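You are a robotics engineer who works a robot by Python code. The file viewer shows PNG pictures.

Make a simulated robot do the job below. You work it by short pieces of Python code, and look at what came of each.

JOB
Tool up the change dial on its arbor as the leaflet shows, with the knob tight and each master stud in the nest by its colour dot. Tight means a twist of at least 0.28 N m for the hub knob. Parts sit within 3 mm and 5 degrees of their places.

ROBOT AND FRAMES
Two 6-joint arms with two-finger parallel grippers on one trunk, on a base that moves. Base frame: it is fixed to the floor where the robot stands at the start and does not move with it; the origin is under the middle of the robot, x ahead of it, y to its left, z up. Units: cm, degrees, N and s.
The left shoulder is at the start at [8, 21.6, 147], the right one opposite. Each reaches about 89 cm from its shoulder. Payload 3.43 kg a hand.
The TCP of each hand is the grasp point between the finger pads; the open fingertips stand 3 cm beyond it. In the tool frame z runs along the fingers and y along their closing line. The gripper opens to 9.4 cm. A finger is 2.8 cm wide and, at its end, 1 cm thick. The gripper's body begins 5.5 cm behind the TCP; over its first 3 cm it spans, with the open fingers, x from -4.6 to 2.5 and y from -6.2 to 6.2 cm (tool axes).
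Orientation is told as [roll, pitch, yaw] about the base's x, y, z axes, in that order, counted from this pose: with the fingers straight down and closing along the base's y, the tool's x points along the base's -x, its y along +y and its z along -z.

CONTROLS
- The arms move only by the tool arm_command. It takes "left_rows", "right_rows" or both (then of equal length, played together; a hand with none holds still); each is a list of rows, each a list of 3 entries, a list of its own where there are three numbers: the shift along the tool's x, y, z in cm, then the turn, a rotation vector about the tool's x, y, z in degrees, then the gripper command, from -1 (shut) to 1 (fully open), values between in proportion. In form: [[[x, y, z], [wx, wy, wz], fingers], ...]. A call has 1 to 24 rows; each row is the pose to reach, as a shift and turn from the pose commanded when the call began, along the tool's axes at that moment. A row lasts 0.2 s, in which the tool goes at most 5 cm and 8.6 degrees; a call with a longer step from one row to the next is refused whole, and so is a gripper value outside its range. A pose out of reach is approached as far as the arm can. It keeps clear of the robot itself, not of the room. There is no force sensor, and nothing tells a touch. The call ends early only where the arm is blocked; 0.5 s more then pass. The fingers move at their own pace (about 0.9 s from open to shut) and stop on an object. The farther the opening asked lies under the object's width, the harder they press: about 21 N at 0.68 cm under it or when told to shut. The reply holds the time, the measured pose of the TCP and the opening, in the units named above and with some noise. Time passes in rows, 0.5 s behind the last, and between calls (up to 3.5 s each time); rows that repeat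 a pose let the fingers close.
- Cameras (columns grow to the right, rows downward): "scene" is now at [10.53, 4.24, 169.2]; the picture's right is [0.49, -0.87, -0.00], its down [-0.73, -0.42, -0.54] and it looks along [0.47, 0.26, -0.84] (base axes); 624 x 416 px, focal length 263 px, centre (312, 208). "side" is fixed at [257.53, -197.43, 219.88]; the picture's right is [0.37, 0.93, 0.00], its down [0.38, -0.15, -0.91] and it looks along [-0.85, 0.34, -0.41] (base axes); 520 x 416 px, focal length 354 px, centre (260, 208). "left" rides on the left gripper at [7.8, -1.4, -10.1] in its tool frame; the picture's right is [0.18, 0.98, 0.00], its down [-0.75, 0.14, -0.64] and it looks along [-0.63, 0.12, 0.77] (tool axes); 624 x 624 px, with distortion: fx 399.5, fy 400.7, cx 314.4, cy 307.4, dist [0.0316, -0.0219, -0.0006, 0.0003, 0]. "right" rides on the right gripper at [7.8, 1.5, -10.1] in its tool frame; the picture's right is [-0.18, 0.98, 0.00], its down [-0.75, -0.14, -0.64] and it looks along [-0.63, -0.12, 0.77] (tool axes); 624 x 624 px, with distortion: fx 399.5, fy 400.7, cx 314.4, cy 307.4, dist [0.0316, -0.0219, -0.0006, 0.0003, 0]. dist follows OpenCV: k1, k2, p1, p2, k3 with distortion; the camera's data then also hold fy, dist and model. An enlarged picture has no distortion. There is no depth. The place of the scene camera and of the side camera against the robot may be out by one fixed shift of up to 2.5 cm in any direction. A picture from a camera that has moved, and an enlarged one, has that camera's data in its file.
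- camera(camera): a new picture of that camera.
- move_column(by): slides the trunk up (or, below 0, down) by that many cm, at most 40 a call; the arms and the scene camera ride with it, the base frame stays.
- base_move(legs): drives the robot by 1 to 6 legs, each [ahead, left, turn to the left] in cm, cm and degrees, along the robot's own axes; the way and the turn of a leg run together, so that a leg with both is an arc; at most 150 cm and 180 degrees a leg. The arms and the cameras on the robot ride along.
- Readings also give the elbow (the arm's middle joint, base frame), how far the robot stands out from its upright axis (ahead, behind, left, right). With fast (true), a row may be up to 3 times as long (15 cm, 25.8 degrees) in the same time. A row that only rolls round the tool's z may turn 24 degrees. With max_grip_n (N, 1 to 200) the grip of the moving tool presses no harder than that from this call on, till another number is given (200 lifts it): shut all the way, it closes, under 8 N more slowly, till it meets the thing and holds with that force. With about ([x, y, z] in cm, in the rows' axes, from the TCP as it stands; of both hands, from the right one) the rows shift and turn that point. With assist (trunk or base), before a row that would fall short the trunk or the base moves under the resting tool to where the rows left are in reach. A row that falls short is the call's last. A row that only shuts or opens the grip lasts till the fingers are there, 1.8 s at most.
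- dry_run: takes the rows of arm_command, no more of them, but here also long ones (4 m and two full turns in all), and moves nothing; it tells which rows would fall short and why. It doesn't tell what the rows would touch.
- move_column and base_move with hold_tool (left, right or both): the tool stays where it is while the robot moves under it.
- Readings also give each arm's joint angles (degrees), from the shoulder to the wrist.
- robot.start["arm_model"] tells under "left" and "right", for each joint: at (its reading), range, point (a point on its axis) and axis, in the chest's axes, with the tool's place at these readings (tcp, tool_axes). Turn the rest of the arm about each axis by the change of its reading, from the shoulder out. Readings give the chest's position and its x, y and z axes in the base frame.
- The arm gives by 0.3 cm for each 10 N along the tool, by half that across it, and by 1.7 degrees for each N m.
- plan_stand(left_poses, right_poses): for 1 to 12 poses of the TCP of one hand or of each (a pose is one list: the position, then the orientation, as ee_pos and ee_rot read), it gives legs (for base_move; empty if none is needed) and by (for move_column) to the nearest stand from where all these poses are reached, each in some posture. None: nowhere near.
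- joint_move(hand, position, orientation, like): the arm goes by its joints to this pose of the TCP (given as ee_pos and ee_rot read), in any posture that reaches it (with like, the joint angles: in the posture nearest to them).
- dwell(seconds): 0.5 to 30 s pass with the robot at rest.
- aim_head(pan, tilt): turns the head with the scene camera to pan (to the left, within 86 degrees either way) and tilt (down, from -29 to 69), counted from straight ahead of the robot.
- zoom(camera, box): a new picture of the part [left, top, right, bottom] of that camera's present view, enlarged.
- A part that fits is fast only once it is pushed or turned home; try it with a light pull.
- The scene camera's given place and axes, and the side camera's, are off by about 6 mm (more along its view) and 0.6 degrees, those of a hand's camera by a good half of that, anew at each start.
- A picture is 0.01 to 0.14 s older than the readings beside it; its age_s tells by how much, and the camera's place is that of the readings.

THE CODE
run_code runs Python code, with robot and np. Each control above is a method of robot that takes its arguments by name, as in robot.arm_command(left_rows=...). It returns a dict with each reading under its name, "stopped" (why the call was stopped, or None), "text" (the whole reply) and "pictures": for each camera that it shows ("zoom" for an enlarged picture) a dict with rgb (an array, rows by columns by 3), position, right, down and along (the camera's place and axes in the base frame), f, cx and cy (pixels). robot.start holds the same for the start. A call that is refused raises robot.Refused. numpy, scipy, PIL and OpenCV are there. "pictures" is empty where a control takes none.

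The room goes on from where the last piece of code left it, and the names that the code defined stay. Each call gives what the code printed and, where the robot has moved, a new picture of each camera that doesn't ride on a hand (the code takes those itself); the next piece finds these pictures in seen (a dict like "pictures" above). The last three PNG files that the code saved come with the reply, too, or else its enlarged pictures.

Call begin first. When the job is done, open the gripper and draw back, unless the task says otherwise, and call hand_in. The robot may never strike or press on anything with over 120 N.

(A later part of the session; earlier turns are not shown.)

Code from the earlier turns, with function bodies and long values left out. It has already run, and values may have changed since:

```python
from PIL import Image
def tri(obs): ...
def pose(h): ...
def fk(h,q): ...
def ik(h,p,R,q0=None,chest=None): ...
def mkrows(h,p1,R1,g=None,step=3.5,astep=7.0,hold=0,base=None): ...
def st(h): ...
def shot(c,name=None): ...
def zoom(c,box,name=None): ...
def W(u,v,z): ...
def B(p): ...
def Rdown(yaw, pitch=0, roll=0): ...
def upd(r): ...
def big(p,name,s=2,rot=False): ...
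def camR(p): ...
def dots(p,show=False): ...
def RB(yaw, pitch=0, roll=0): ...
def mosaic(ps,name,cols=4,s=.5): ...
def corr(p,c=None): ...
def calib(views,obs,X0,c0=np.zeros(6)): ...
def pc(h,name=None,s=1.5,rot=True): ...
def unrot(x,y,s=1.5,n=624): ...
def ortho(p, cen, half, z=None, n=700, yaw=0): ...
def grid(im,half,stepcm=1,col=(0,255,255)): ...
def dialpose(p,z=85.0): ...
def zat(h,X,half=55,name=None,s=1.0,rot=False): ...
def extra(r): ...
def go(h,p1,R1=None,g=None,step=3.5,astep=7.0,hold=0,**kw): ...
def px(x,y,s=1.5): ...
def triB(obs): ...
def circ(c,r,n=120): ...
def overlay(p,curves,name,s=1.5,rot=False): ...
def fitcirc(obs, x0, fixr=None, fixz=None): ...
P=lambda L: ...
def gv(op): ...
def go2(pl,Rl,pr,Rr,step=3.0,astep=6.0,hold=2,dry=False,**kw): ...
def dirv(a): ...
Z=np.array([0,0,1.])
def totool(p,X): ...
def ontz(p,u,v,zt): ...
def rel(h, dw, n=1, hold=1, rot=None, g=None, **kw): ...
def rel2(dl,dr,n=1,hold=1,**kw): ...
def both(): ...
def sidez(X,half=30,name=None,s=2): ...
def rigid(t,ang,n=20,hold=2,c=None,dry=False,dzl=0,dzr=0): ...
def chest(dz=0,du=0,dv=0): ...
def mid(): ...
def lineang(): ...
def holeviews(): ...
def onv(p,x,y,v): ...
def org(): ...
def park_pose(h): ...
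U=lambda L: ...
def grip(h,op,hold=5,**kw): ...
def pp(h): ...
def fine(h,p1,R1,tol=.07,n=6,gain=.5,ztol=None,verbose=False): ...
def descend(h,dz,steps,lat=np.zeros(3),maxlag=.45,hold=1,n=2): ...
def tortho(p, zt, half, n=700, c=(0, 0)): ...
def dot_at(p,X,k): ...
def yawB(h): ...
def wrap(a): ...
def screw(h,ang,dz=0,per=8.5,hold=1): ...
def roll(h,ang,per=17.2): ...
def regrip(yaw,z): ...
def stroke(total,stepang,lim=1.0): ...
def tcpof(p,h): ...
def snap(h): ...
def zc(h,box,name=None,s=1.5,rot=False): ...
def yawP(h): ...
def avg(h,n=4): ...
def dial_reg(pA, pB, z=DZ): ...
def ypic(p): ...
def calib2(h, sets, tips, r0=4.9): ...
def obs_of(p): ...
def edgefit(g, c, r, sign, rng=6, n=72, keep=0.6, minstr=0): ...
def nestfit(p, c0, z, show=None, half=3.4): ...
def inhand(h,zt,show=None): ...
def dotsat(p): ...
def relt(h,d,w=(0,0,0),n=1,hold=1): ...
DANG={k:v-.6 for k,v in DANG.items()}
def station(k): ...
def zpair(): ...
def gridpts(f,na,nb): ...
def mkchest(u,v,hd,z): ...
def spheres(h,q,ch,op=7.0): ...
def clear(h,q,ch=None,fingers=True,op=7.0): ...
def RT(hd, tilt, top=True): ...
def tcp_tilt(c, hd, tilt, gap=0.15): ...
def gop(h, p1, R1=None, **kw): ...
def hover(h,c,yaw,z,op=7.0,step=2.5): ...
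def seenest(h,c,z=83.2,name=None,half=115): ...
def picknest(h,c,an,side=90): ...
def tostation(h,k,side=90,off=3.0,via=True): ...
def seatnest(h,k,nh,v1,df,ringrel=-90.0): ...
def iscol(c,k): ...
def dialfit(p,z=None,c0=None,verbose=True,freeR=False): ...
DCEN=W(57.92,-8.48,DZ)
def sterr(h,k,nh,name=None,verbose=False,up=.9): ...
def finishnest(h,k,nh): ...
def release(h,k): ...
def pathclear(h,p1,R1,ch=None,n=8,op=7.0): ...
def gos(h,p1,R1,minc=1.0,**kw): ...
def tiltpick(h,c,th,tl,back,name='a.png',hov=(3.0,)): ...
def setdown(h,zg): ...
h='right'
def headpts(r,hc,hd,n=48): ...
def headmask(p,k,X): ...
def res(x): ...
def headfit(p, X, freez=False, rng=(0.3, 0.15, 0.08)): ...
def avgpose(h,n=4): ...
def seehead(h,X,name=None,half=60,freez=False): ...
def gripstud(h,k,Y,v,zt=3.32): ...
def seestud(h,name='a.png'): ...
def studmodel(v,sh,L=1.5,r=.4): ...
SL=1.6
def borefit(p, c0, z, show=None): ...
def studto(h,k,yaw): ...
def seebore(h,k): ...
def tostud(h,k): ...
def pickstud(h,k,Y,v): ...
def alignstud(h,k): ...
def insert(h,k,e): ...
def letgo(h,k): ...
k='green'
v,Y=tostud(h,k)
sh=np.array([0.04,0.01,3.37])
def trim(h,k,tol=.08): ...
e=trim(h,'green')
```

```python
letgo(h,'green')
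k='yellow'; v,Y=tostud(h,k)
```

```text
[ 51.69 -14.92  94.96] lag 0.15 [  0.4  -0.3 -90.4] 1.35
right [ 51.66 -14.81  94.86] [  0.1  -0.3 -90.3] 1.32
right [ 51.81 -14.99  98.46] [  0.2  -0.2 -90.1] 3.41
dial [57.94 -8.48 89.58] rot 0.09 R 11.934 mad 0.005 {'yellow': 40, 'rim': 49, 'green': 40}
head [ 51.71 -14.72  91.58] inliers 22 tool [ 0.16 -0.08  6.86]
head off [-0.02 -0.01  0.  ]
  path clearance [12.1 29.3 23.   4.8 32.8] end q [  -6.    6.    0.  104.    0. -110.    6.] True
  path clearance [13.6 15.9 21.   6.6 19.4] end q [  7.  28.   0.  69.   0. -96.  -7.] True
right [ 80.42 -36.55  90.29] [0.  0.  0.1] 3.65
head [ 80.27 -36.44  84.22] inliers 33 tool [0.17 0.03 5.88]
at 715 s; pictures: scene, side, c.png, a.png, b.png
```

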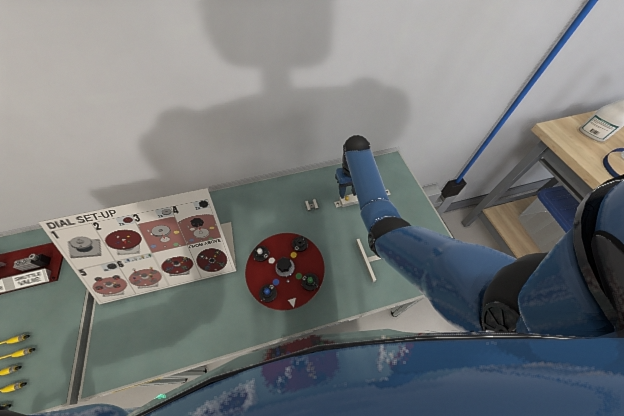

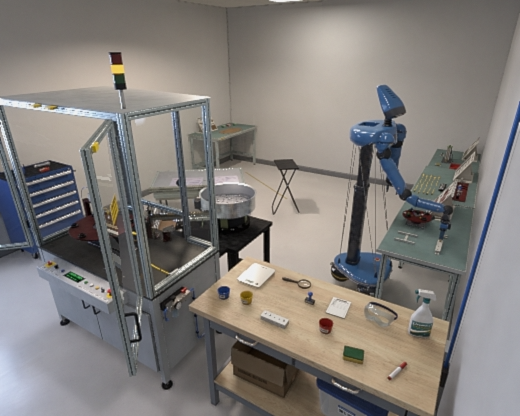

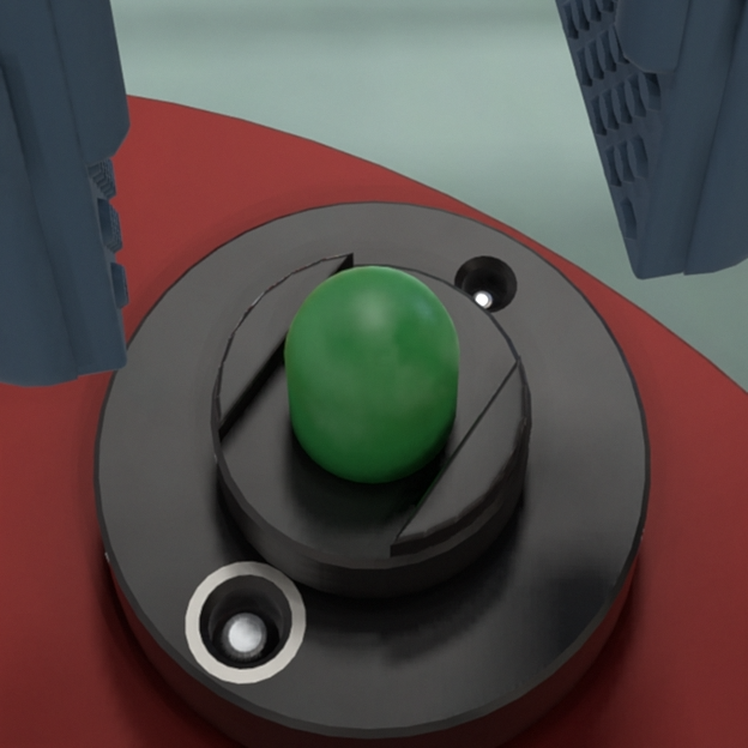

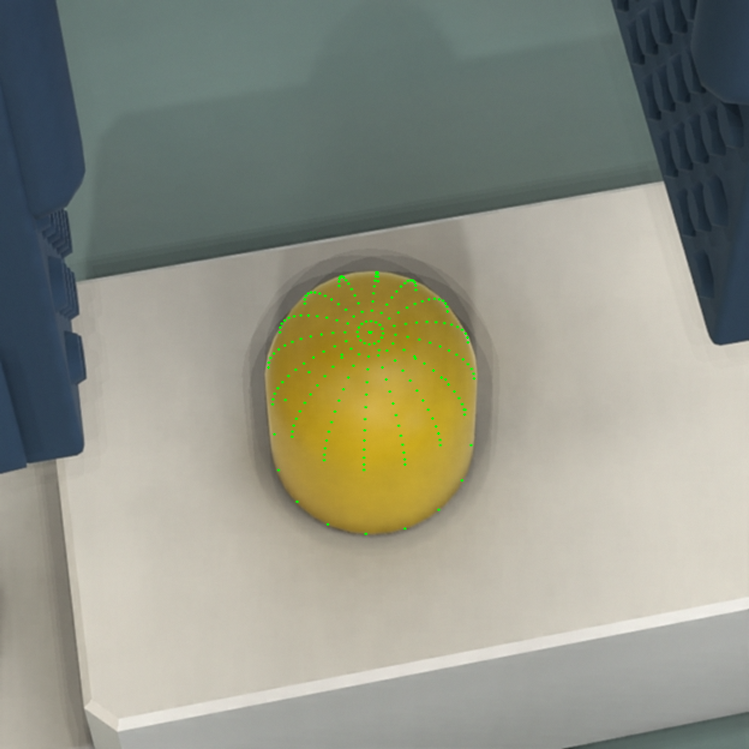

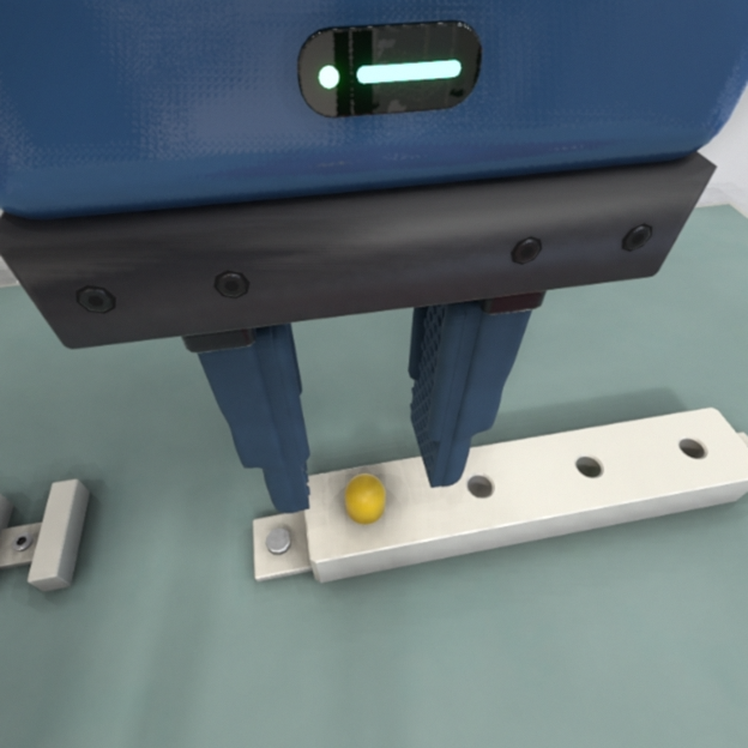

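```python
sh,vh=pickstud(h,k,Y,v)
```

```text
head [ 80.34 -36.45  84.22] inliers 34 tool [-0.1  -0.08  3.34]
height 3.3540518392722163
head [ 80.42 -36.47  84.22] inliers 32 tool [-0.07 -0.01  3.39]
height 3.3933778066524667
head [ 80.33 -36.46  84.38] inliers 34 tool [ 0.02 -0.    3.24]
stud in tool [-0.07 -0.01  3.39] [ 0.02 -0.    3.24]
opening 1.32
right [ 80.23 -36.53  87.61] [0.  0.  0.1] 1.32
right [ 80.42 -36.54  90.78] [0.  0.  0.1] 1.32
zt [np.float64(3.3933778066524667), np.float64(3.2376246240986433), np.float64(3.3900000000000006), np.float64(3.360000000000002)]
sh [-0.04  0.01  3.35]
at 723 s; pictures: scene, side, a.png, b.png
```

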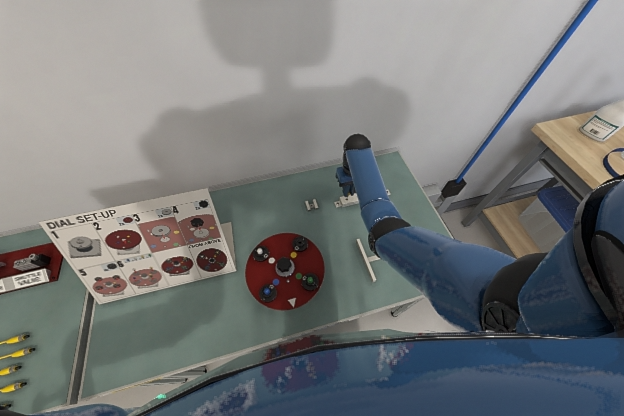

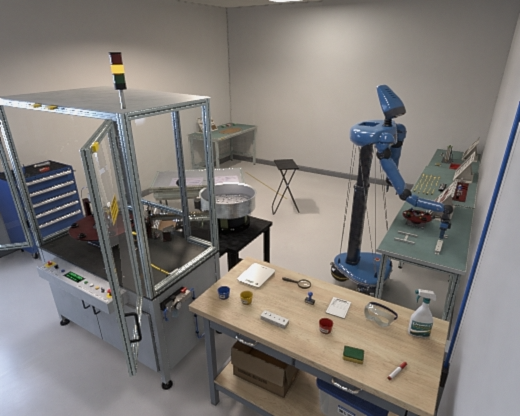

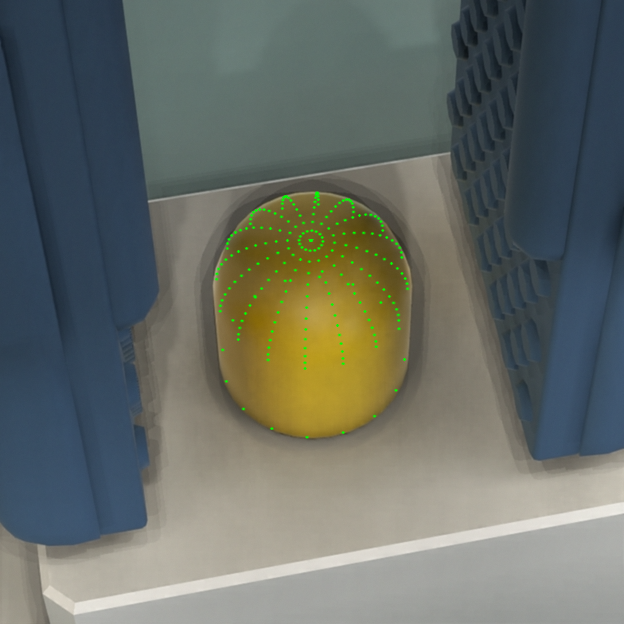

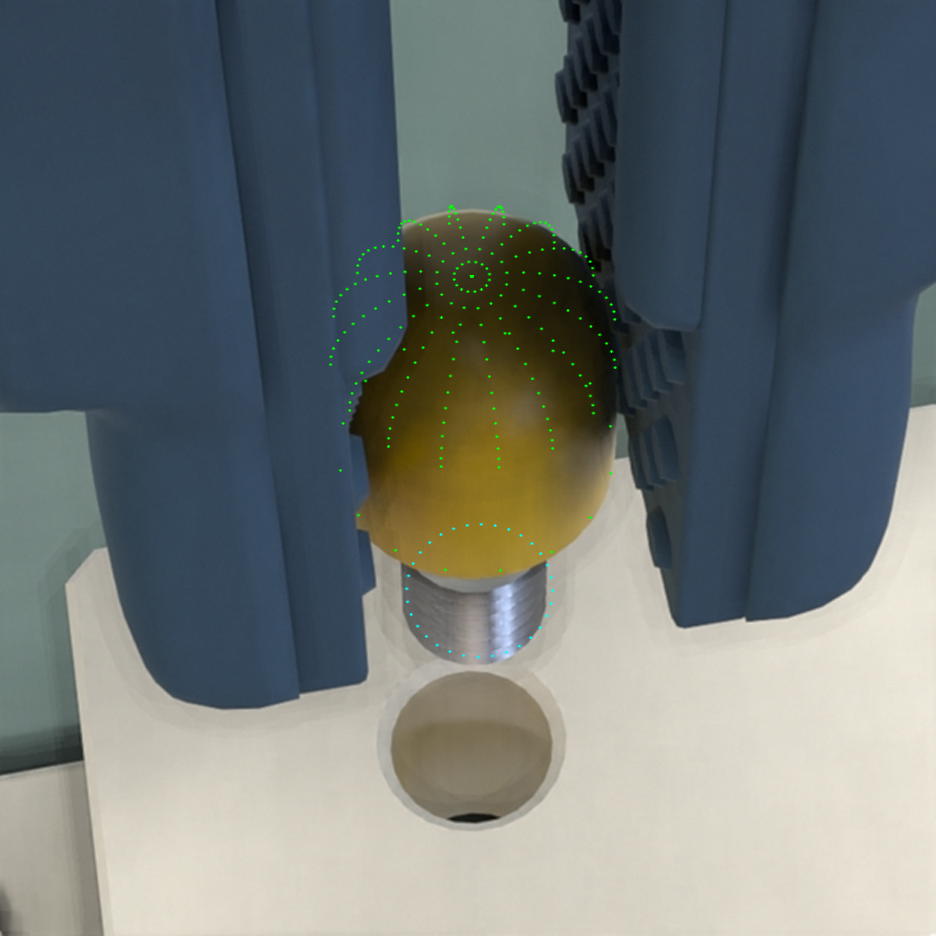

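```python
sh=np.array([-0.01,0.03,3.35])
studto(h,'yellow',0)
v,X,c=seebore(h,'yellow'); e=totool(v,X)-sh; relt(h,[e[0],e[1],e[2]-SL-.5],n=4,hold=2)
e=trim(h,'yellow'); pc(h,'c.png',1.2)
```

```text
right [ 80.33 -36.54  99.69] [0.  0.  0.1] 1.32
  path clearance [13.  16.8 22.7  5.1 20.3] end q [  -9.    6.    0.  103.    0. -109.    9.] True
  path clearance [11.9 29.6 23.   4.8 33.1] end q [ -23.    7.    0.  102.    0. -109.   22.] True
right [ 64.17 -14.87  98.08] [-0.1  0.  -0.4] 1.32
[-22.4, 6.6, 0.0, 99.4, 0.0, -106.1, 22.7]
dial [57.93 -8.52 89.57] rot 0.24 R 11.926 mad 0.007 {'yellow': 40, 'rim': 48, 'white': 40}
bore off prediction (np.float64(0.02), np.float64(-0.0)) score 0.0267
bore in tool [-0.17  0.13  6.55] predicted [-0.15  0.13  6.55]
dial [57.95 -8.53 89.56] rot 0.14 R 11.935 mad 0.005 {'yellow': 40, 'rim': 46, 'white': 40}
bore off prediction (np.float64(0.03), np.float64(-0.0)) score 0.0231
bore in tool [-0.05 -0.01  5.57] predicted [-0.02 -0.01  5.57]
err [-0.04 -0.04  2.22]
at 731 s; pictures: scene, side, a.png, b.png, c.png
```

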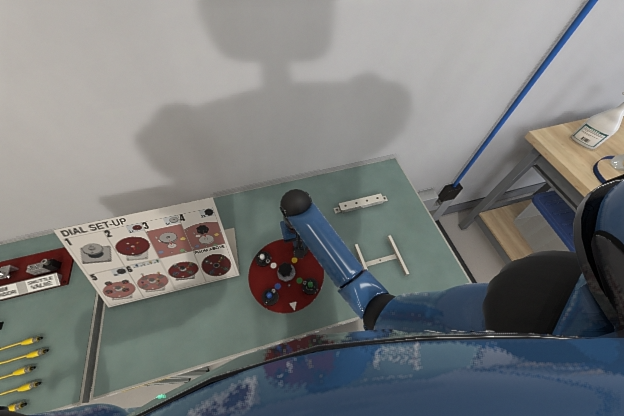

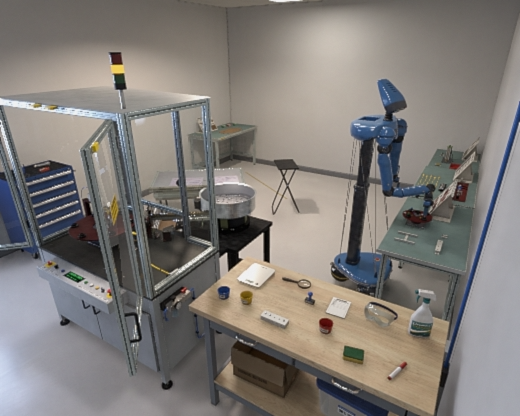

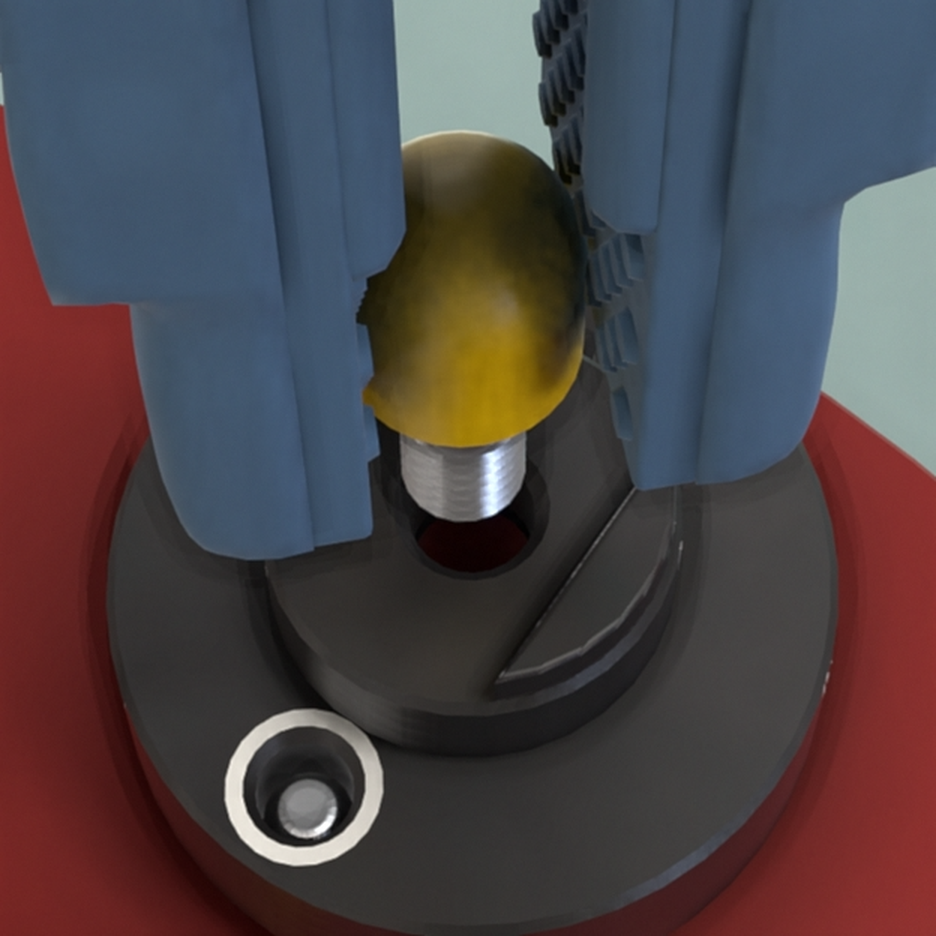

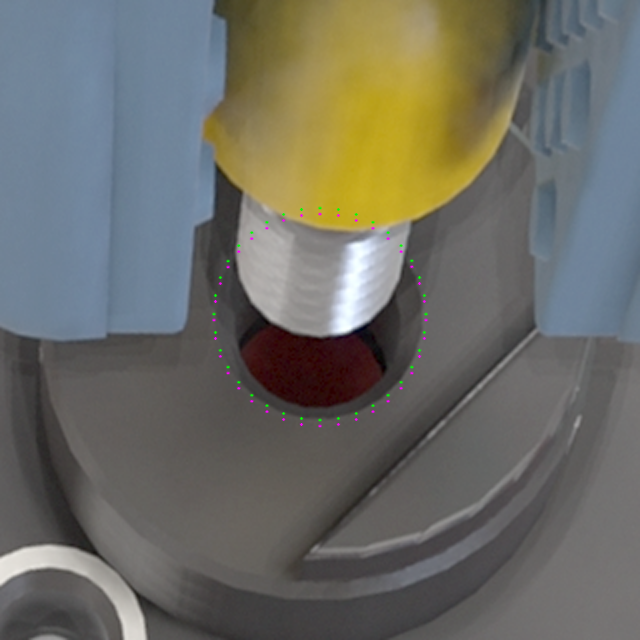

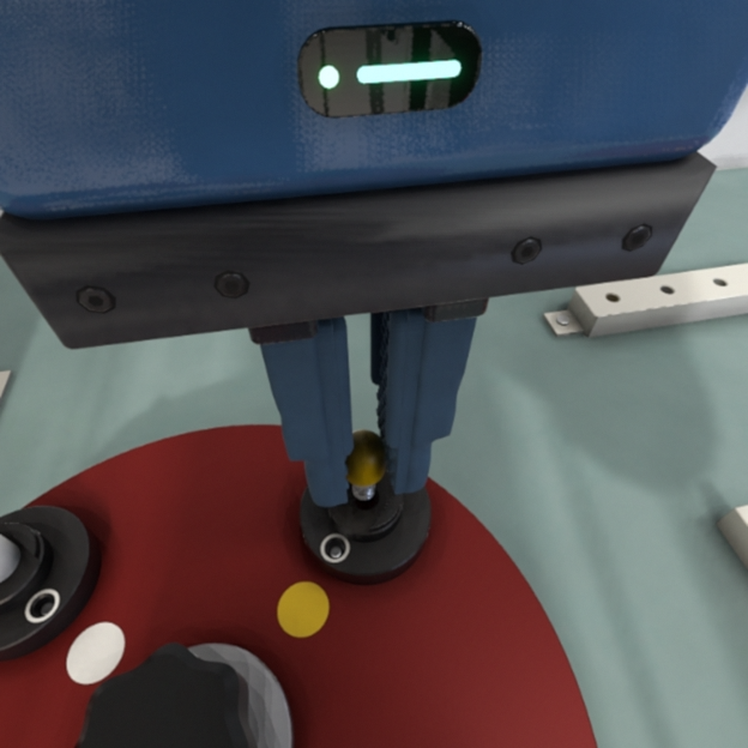

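```python
insert(h,'yellow',e)
```

```text
[ 64.22 -14.77  96.8 ] lag 0.04 [-0.1  0.  -0.4] 1.32
   [ 64.14 -14.85  96.42] lag -0.04 [-0.1  0.2 -0.4] 1.32
   [ 64.26 -14.62  96.2 ] lag 0.04 [-0.1  0.1 -0.4] 1.32
   [ 64.24 -14.74  95.94] lag 0.08 [-0.1  0.2 -0.4] 1.32
dial [57.98 -8.56 89.63] rot 0.12 R 11.924 mad 0.005 {'yellow': 40, 'rim': 45, 'white': 36}
left [ 0.06 -0.05  0.92]
   [ 64.24 -14.72  95.71] lag 0.0 [-0.1  0.1 -0.4] 1.32
   [ 64.25 -14.68  95.55] lag 0.08 [-0.1  0.1 -0.4] 1.32
   [ 64.22 -14.78  95.23] lag -0.01 [-0.1  0.1 -0.4] 1.32
   [ 64.14 -14.7   95.08] lag 0.08 [ 0.1  0.  -0.5] 1.32
   [ 64.14 -14.7   95.03] lag 0.26 [ 0.   0.1 -0.5] 1.32
dial [57.99 -8.5  89.61] rot 0.19 R 11.928 mad 0.006 {'yellow': 40, 'rim': 46, 'white': 34}
left [0.04 0.   0.05]
at 737 s; pictures: scene, side, a.png, b.png
```

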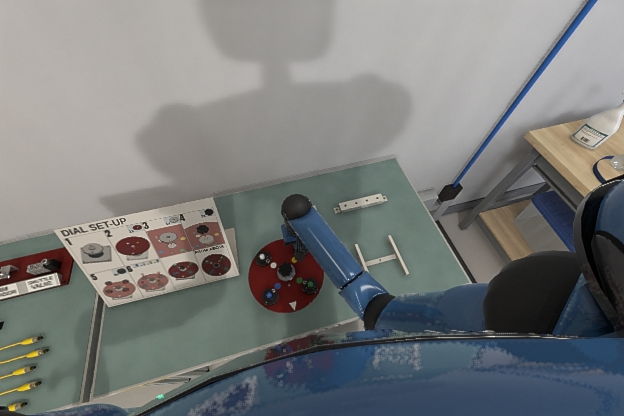

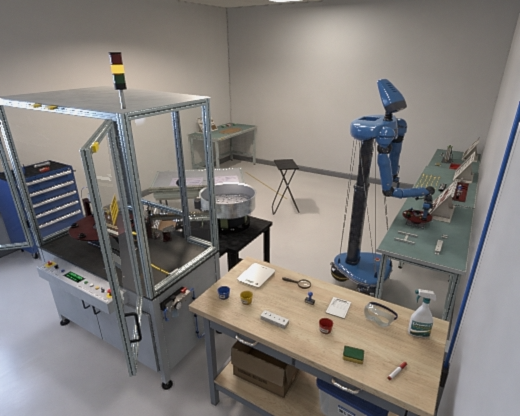

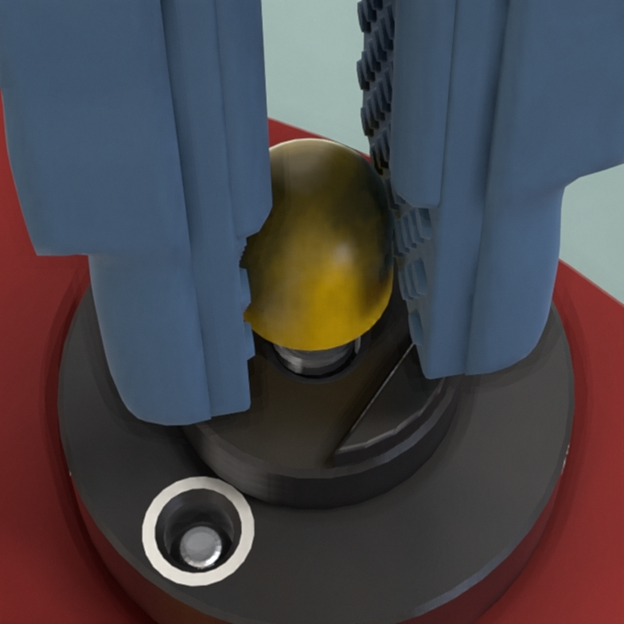

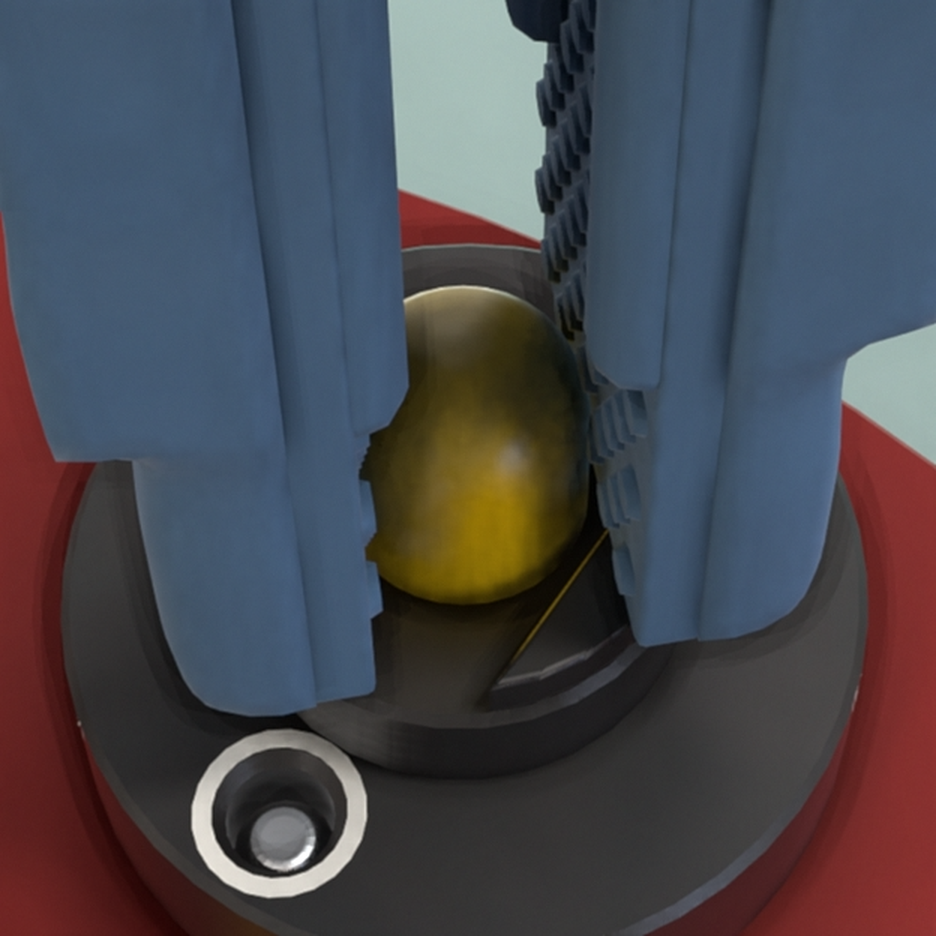

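```python
letgo(h,'yellow')
gop(h,pose(h)[0]*[1,1,0]+100.3*Z,pose(h)[1],step=2,g=gv(6))
gos(h,station('blue')*[1,1,0]+100.3*Z,RB(90),step=3); gop(h,station('blue')*[1,1,0]+98.6*Z,RB(90),step=1,hold=2); pp(h)
k='blue'; v=zat(h,station(k)+2.0*Z,85,'a.png',1.5,True); df=dialfit(v['full'])
c=df[2]+8.8*dirv(DANG[k]+df[1])+2.0*Z; Y=headfit(v,c,False); print('head off',B(Y-c))
r=nestfit(v,station(k),df[2][2]+1.2,'b.png'); print('off station',B(r[0]-df[2]-8.8*dirv(DANG[k]+df[1])))
```

```text
[ 64.24 -14.76  94.92] lag 0.09 [ 0.   0.1 -0.5] 1.32
right [ 64.26 -14.76  94.92] [ 0.   0.3 -0.4] 1.32
right [ 64.38 -14.79  98.48] [ 0.   0.3 -0.4] 3.43
dial [58.04 -8.55 89.52] rot 0.1 R 11.931 mad 0.006 {'yellow': 40, 'rim': 52, 'white': 40}
head [ 64.32 -14.75  91.52] inliers 21 tool [0.05 0.04 6.82]
head off [0.04 0.01 0.  ]
  path clearance [11.5 32.7 23.2  3.5 35.3] end q [ -49.    3.    0.  108.    0. -111.  -41.] True
right [51.67 -2.18 98.59] [ 0.  -0.1 89.9] 6.02
dial [58.08 -8.52 89.58] rot 0.05 R 11.94 mad 0.005 {'rim': 41, 'blue': 40, 'white': 36}
head [51.89 -2.34 91.58] inliers 26 tool [ 0.12 -0.03  6.96]
head off [ 0.04 -0.03  0.  ]
nest [51.85 -2.31 90.78] dir -44.0 spacing 3.809 ring r 38 72 hole r 24 44
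off station [-0.  -0.   1.2]
at 747 s; pictures: scene, side, c.png, a.png, b.png
```

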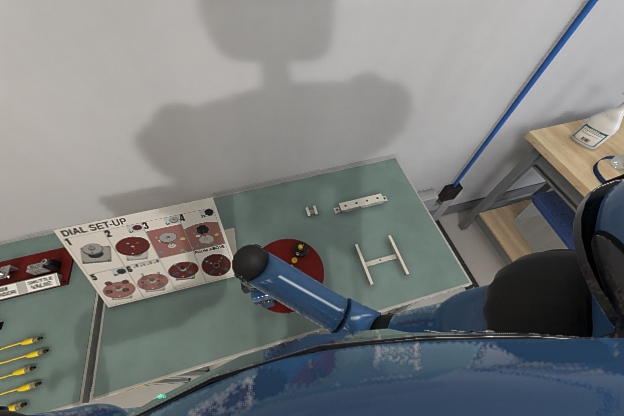

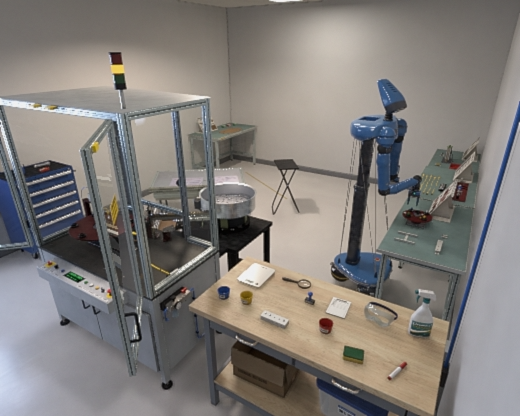

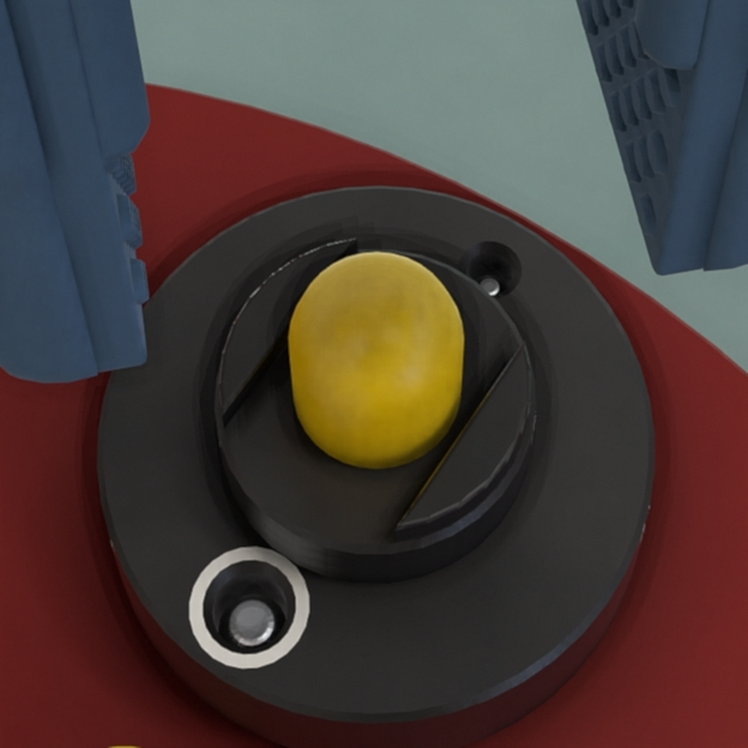

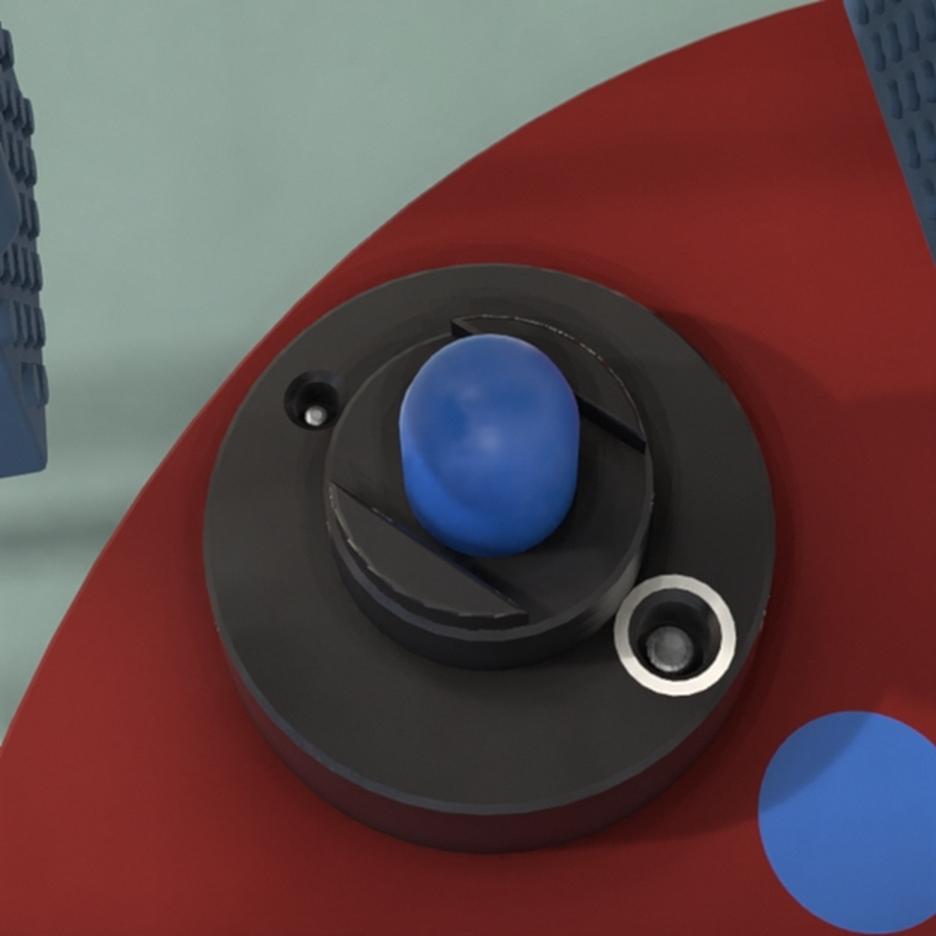

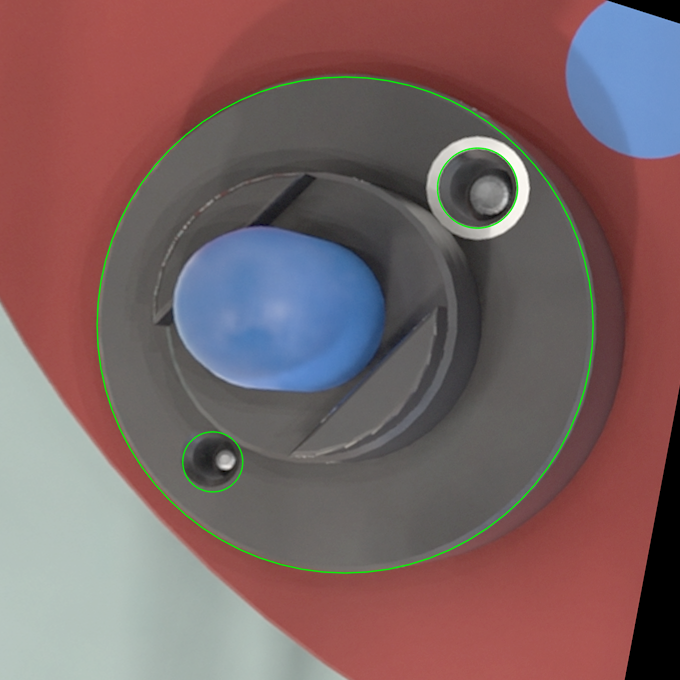

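```python
gop(h,pose(h)[0]*[1,1,0]+100.3*Z,pose(h)[1],step=2,g=1)
gos(h,W(60,-28,100),RB(80),step=3)
gos(h,W(60,-25,95),RB(80,38),step=2.5,hold=2); pp(h)
p=pc(h,'a.png')
z1=zat(h,station('green')+1.5*Z,75,None); z2=zat(h,station('yellow')+1.5*Z,75,None); z3=zat(h,DCEN*[1,1,0]+91.5*Z,85,'c.png',1.5,True)
Image.fromarray(np.hstack([z1['rgb'][::-1,::-1],z2['rgb'][::-1,::-1]])).save('b.png')
```

```text
path clearance [11.4 34.  23.   3.4 34.6] end q [  -3.   -4.    0.  114.    0. -111.  -77.] True
  path clearance [ 9.7 33.9 14.   1.9 34.4] end q [ 14.  -7.   0. 101.  38. -96. -91.] True
right [ 59.96 -25.06  94.91] [ -0.3 -38.1  80.1] 9.39
at 752 s; pictures: scene, side, a.png, c.png, b.png
```

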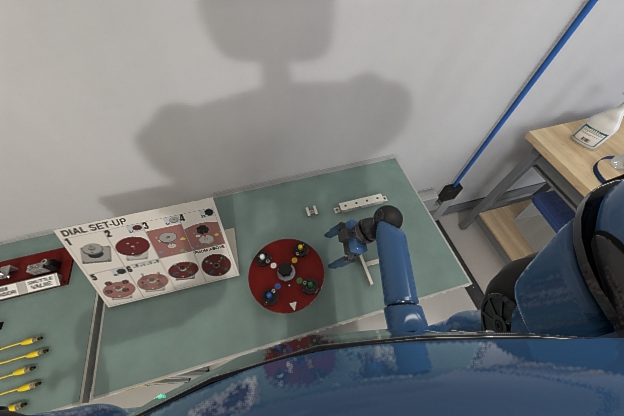

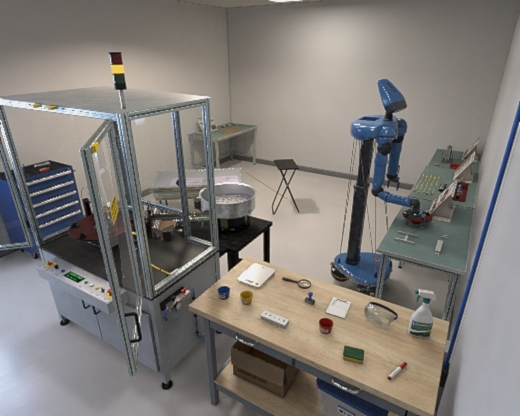

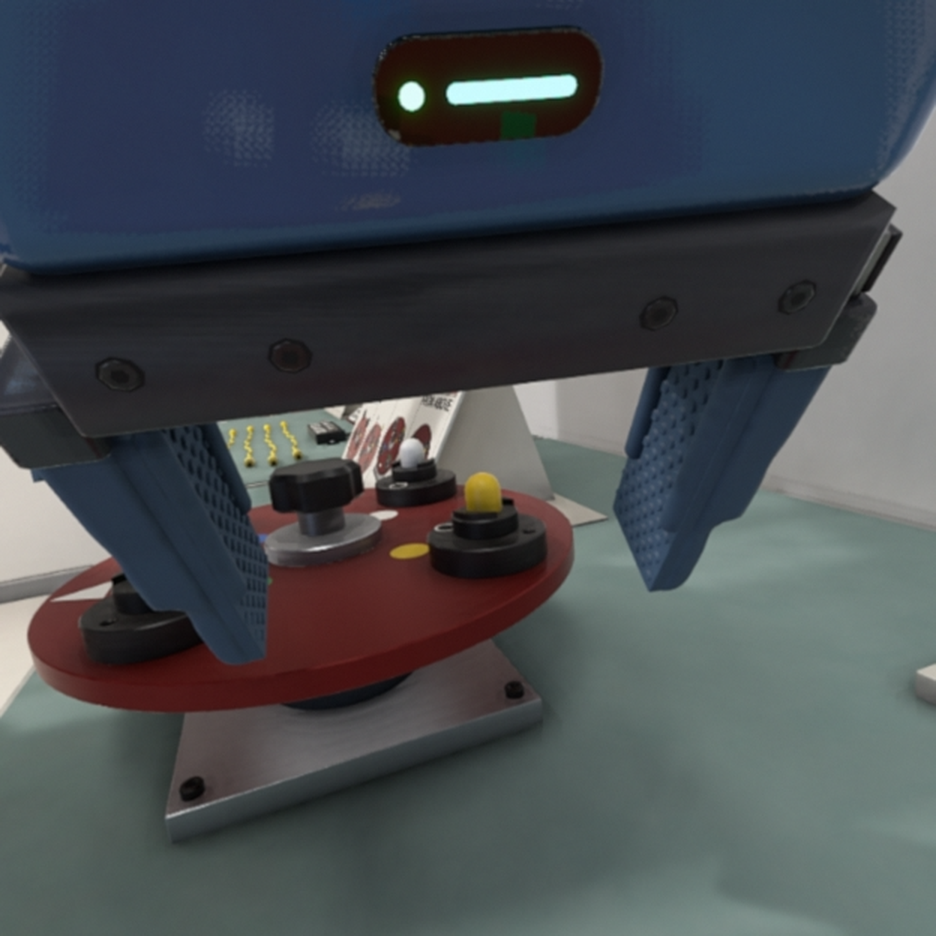

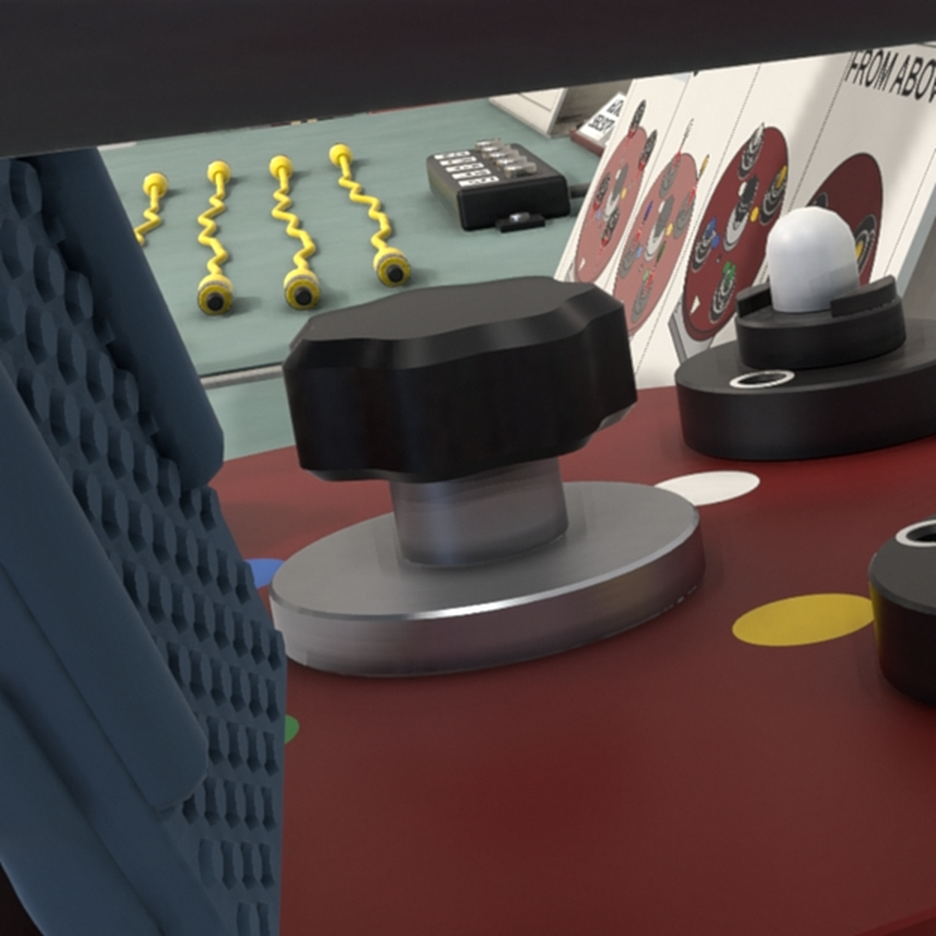

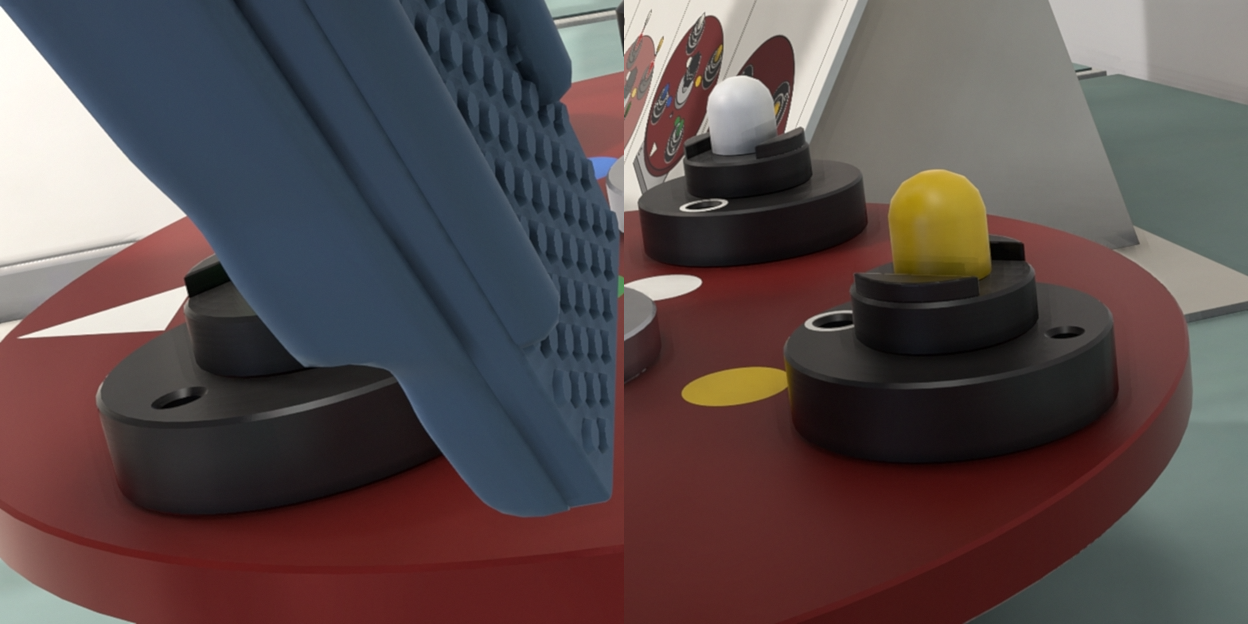

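```python
gos(h,W(53.5,-26,95),RB(88,38),step=2,hold=2); pp(h)
p=pc(h,'a.png')
z1=zat(h,station('green')+2*Z,65,None); z2=zat(h,station('blue')+2*Z,45,None)
Image.fromarray(np.hstack([z1['rgb'][::-1,::-1],z2['rgb'][::-1,::-1]])).save('b.png')
```

```text
path clearance [ 9.9 35.6 13.9  2.3 35.2] end q [  19.  -14.    0.  107.   37. -103. -101.] True
right [ 53.52 -25.93  95.14] [  0.1 -37.7  88.2] 9.39
at 753 s; pictures: scene, side, a.png, b.png
```

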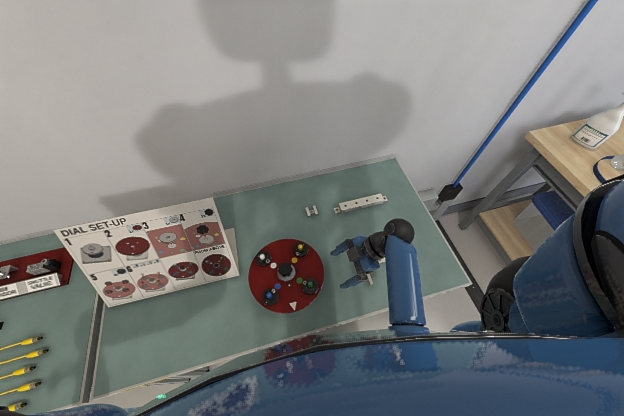

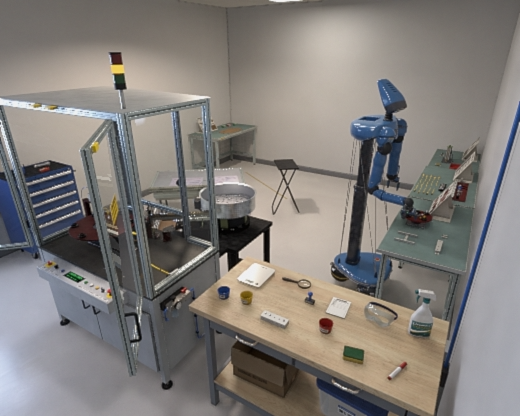

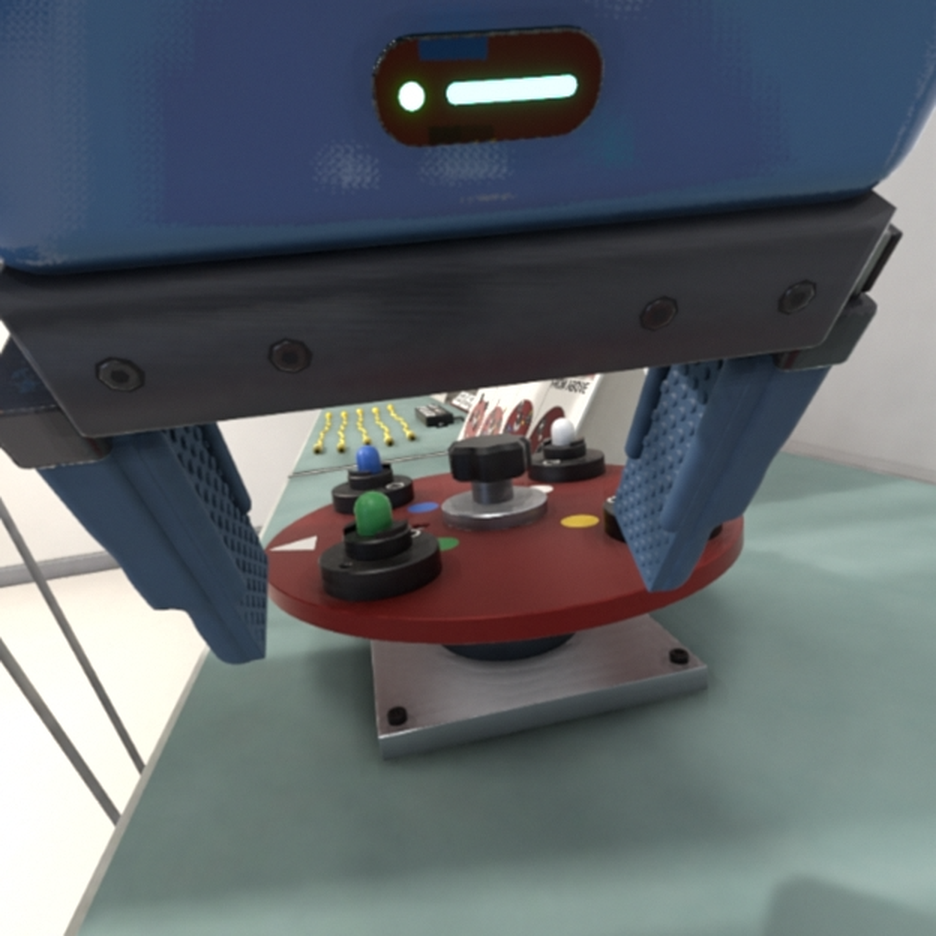

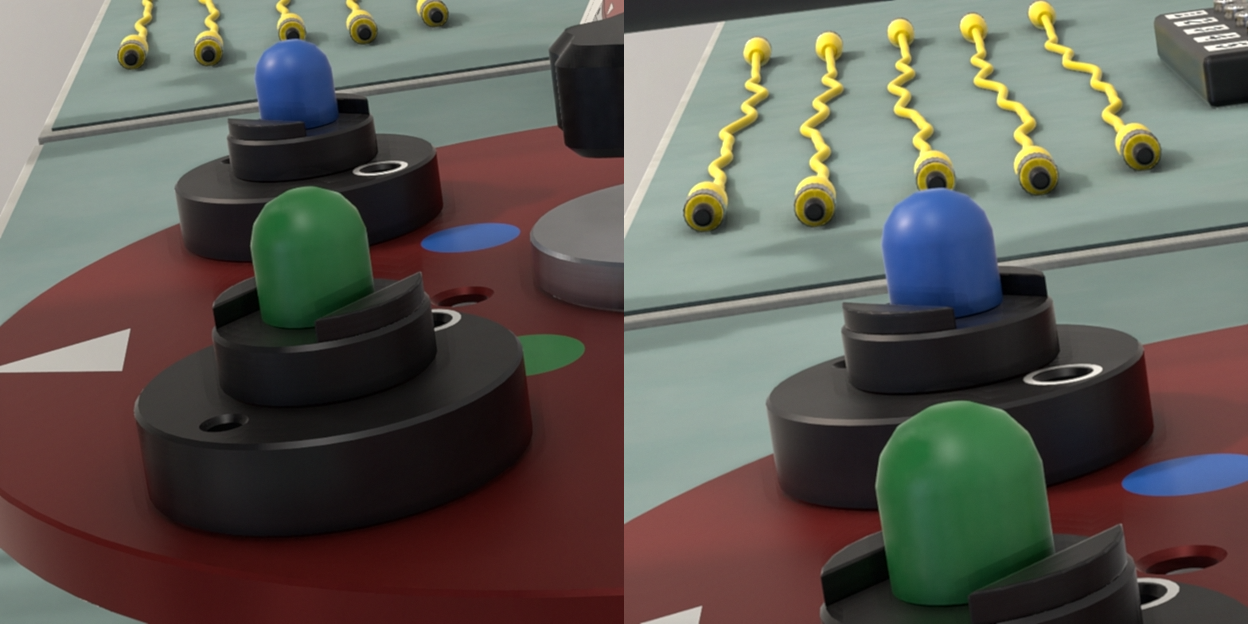

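```python
gos(h,W(62,-34,100),RB(60,10),step=3)
gos(h,W(64,-52,101),RB(0),step=3,g=1,hold=1)
upd(robot.dwell(seconds=2)); both()
z=robot.zoom(camera='scene',box=[185,222,335,322])['pictures']['zoom']
Image.fromarray(z['rgb']).resize((1248,832),Image.LANCZOS).save('a.png')
```

```text
path clearance [11.7 33.1 15.6  4.9 32.9] end q [  12.   -2.    0.  113.   10. -107.  -69.] True
  path clearance [18.6 31.3 23.  13.1 33.1] end q [  31.   12.    0.   97.    0. -110.  -32.] True
L [23.98 49.05 90.76] [-0.1, 0.0, -68.7] 9.38 | R [ 63.94 -51.85 101.13] [0.0, 0.1, 36.5] 9.39
at 759 s; pictures: scene, side, a.png
```

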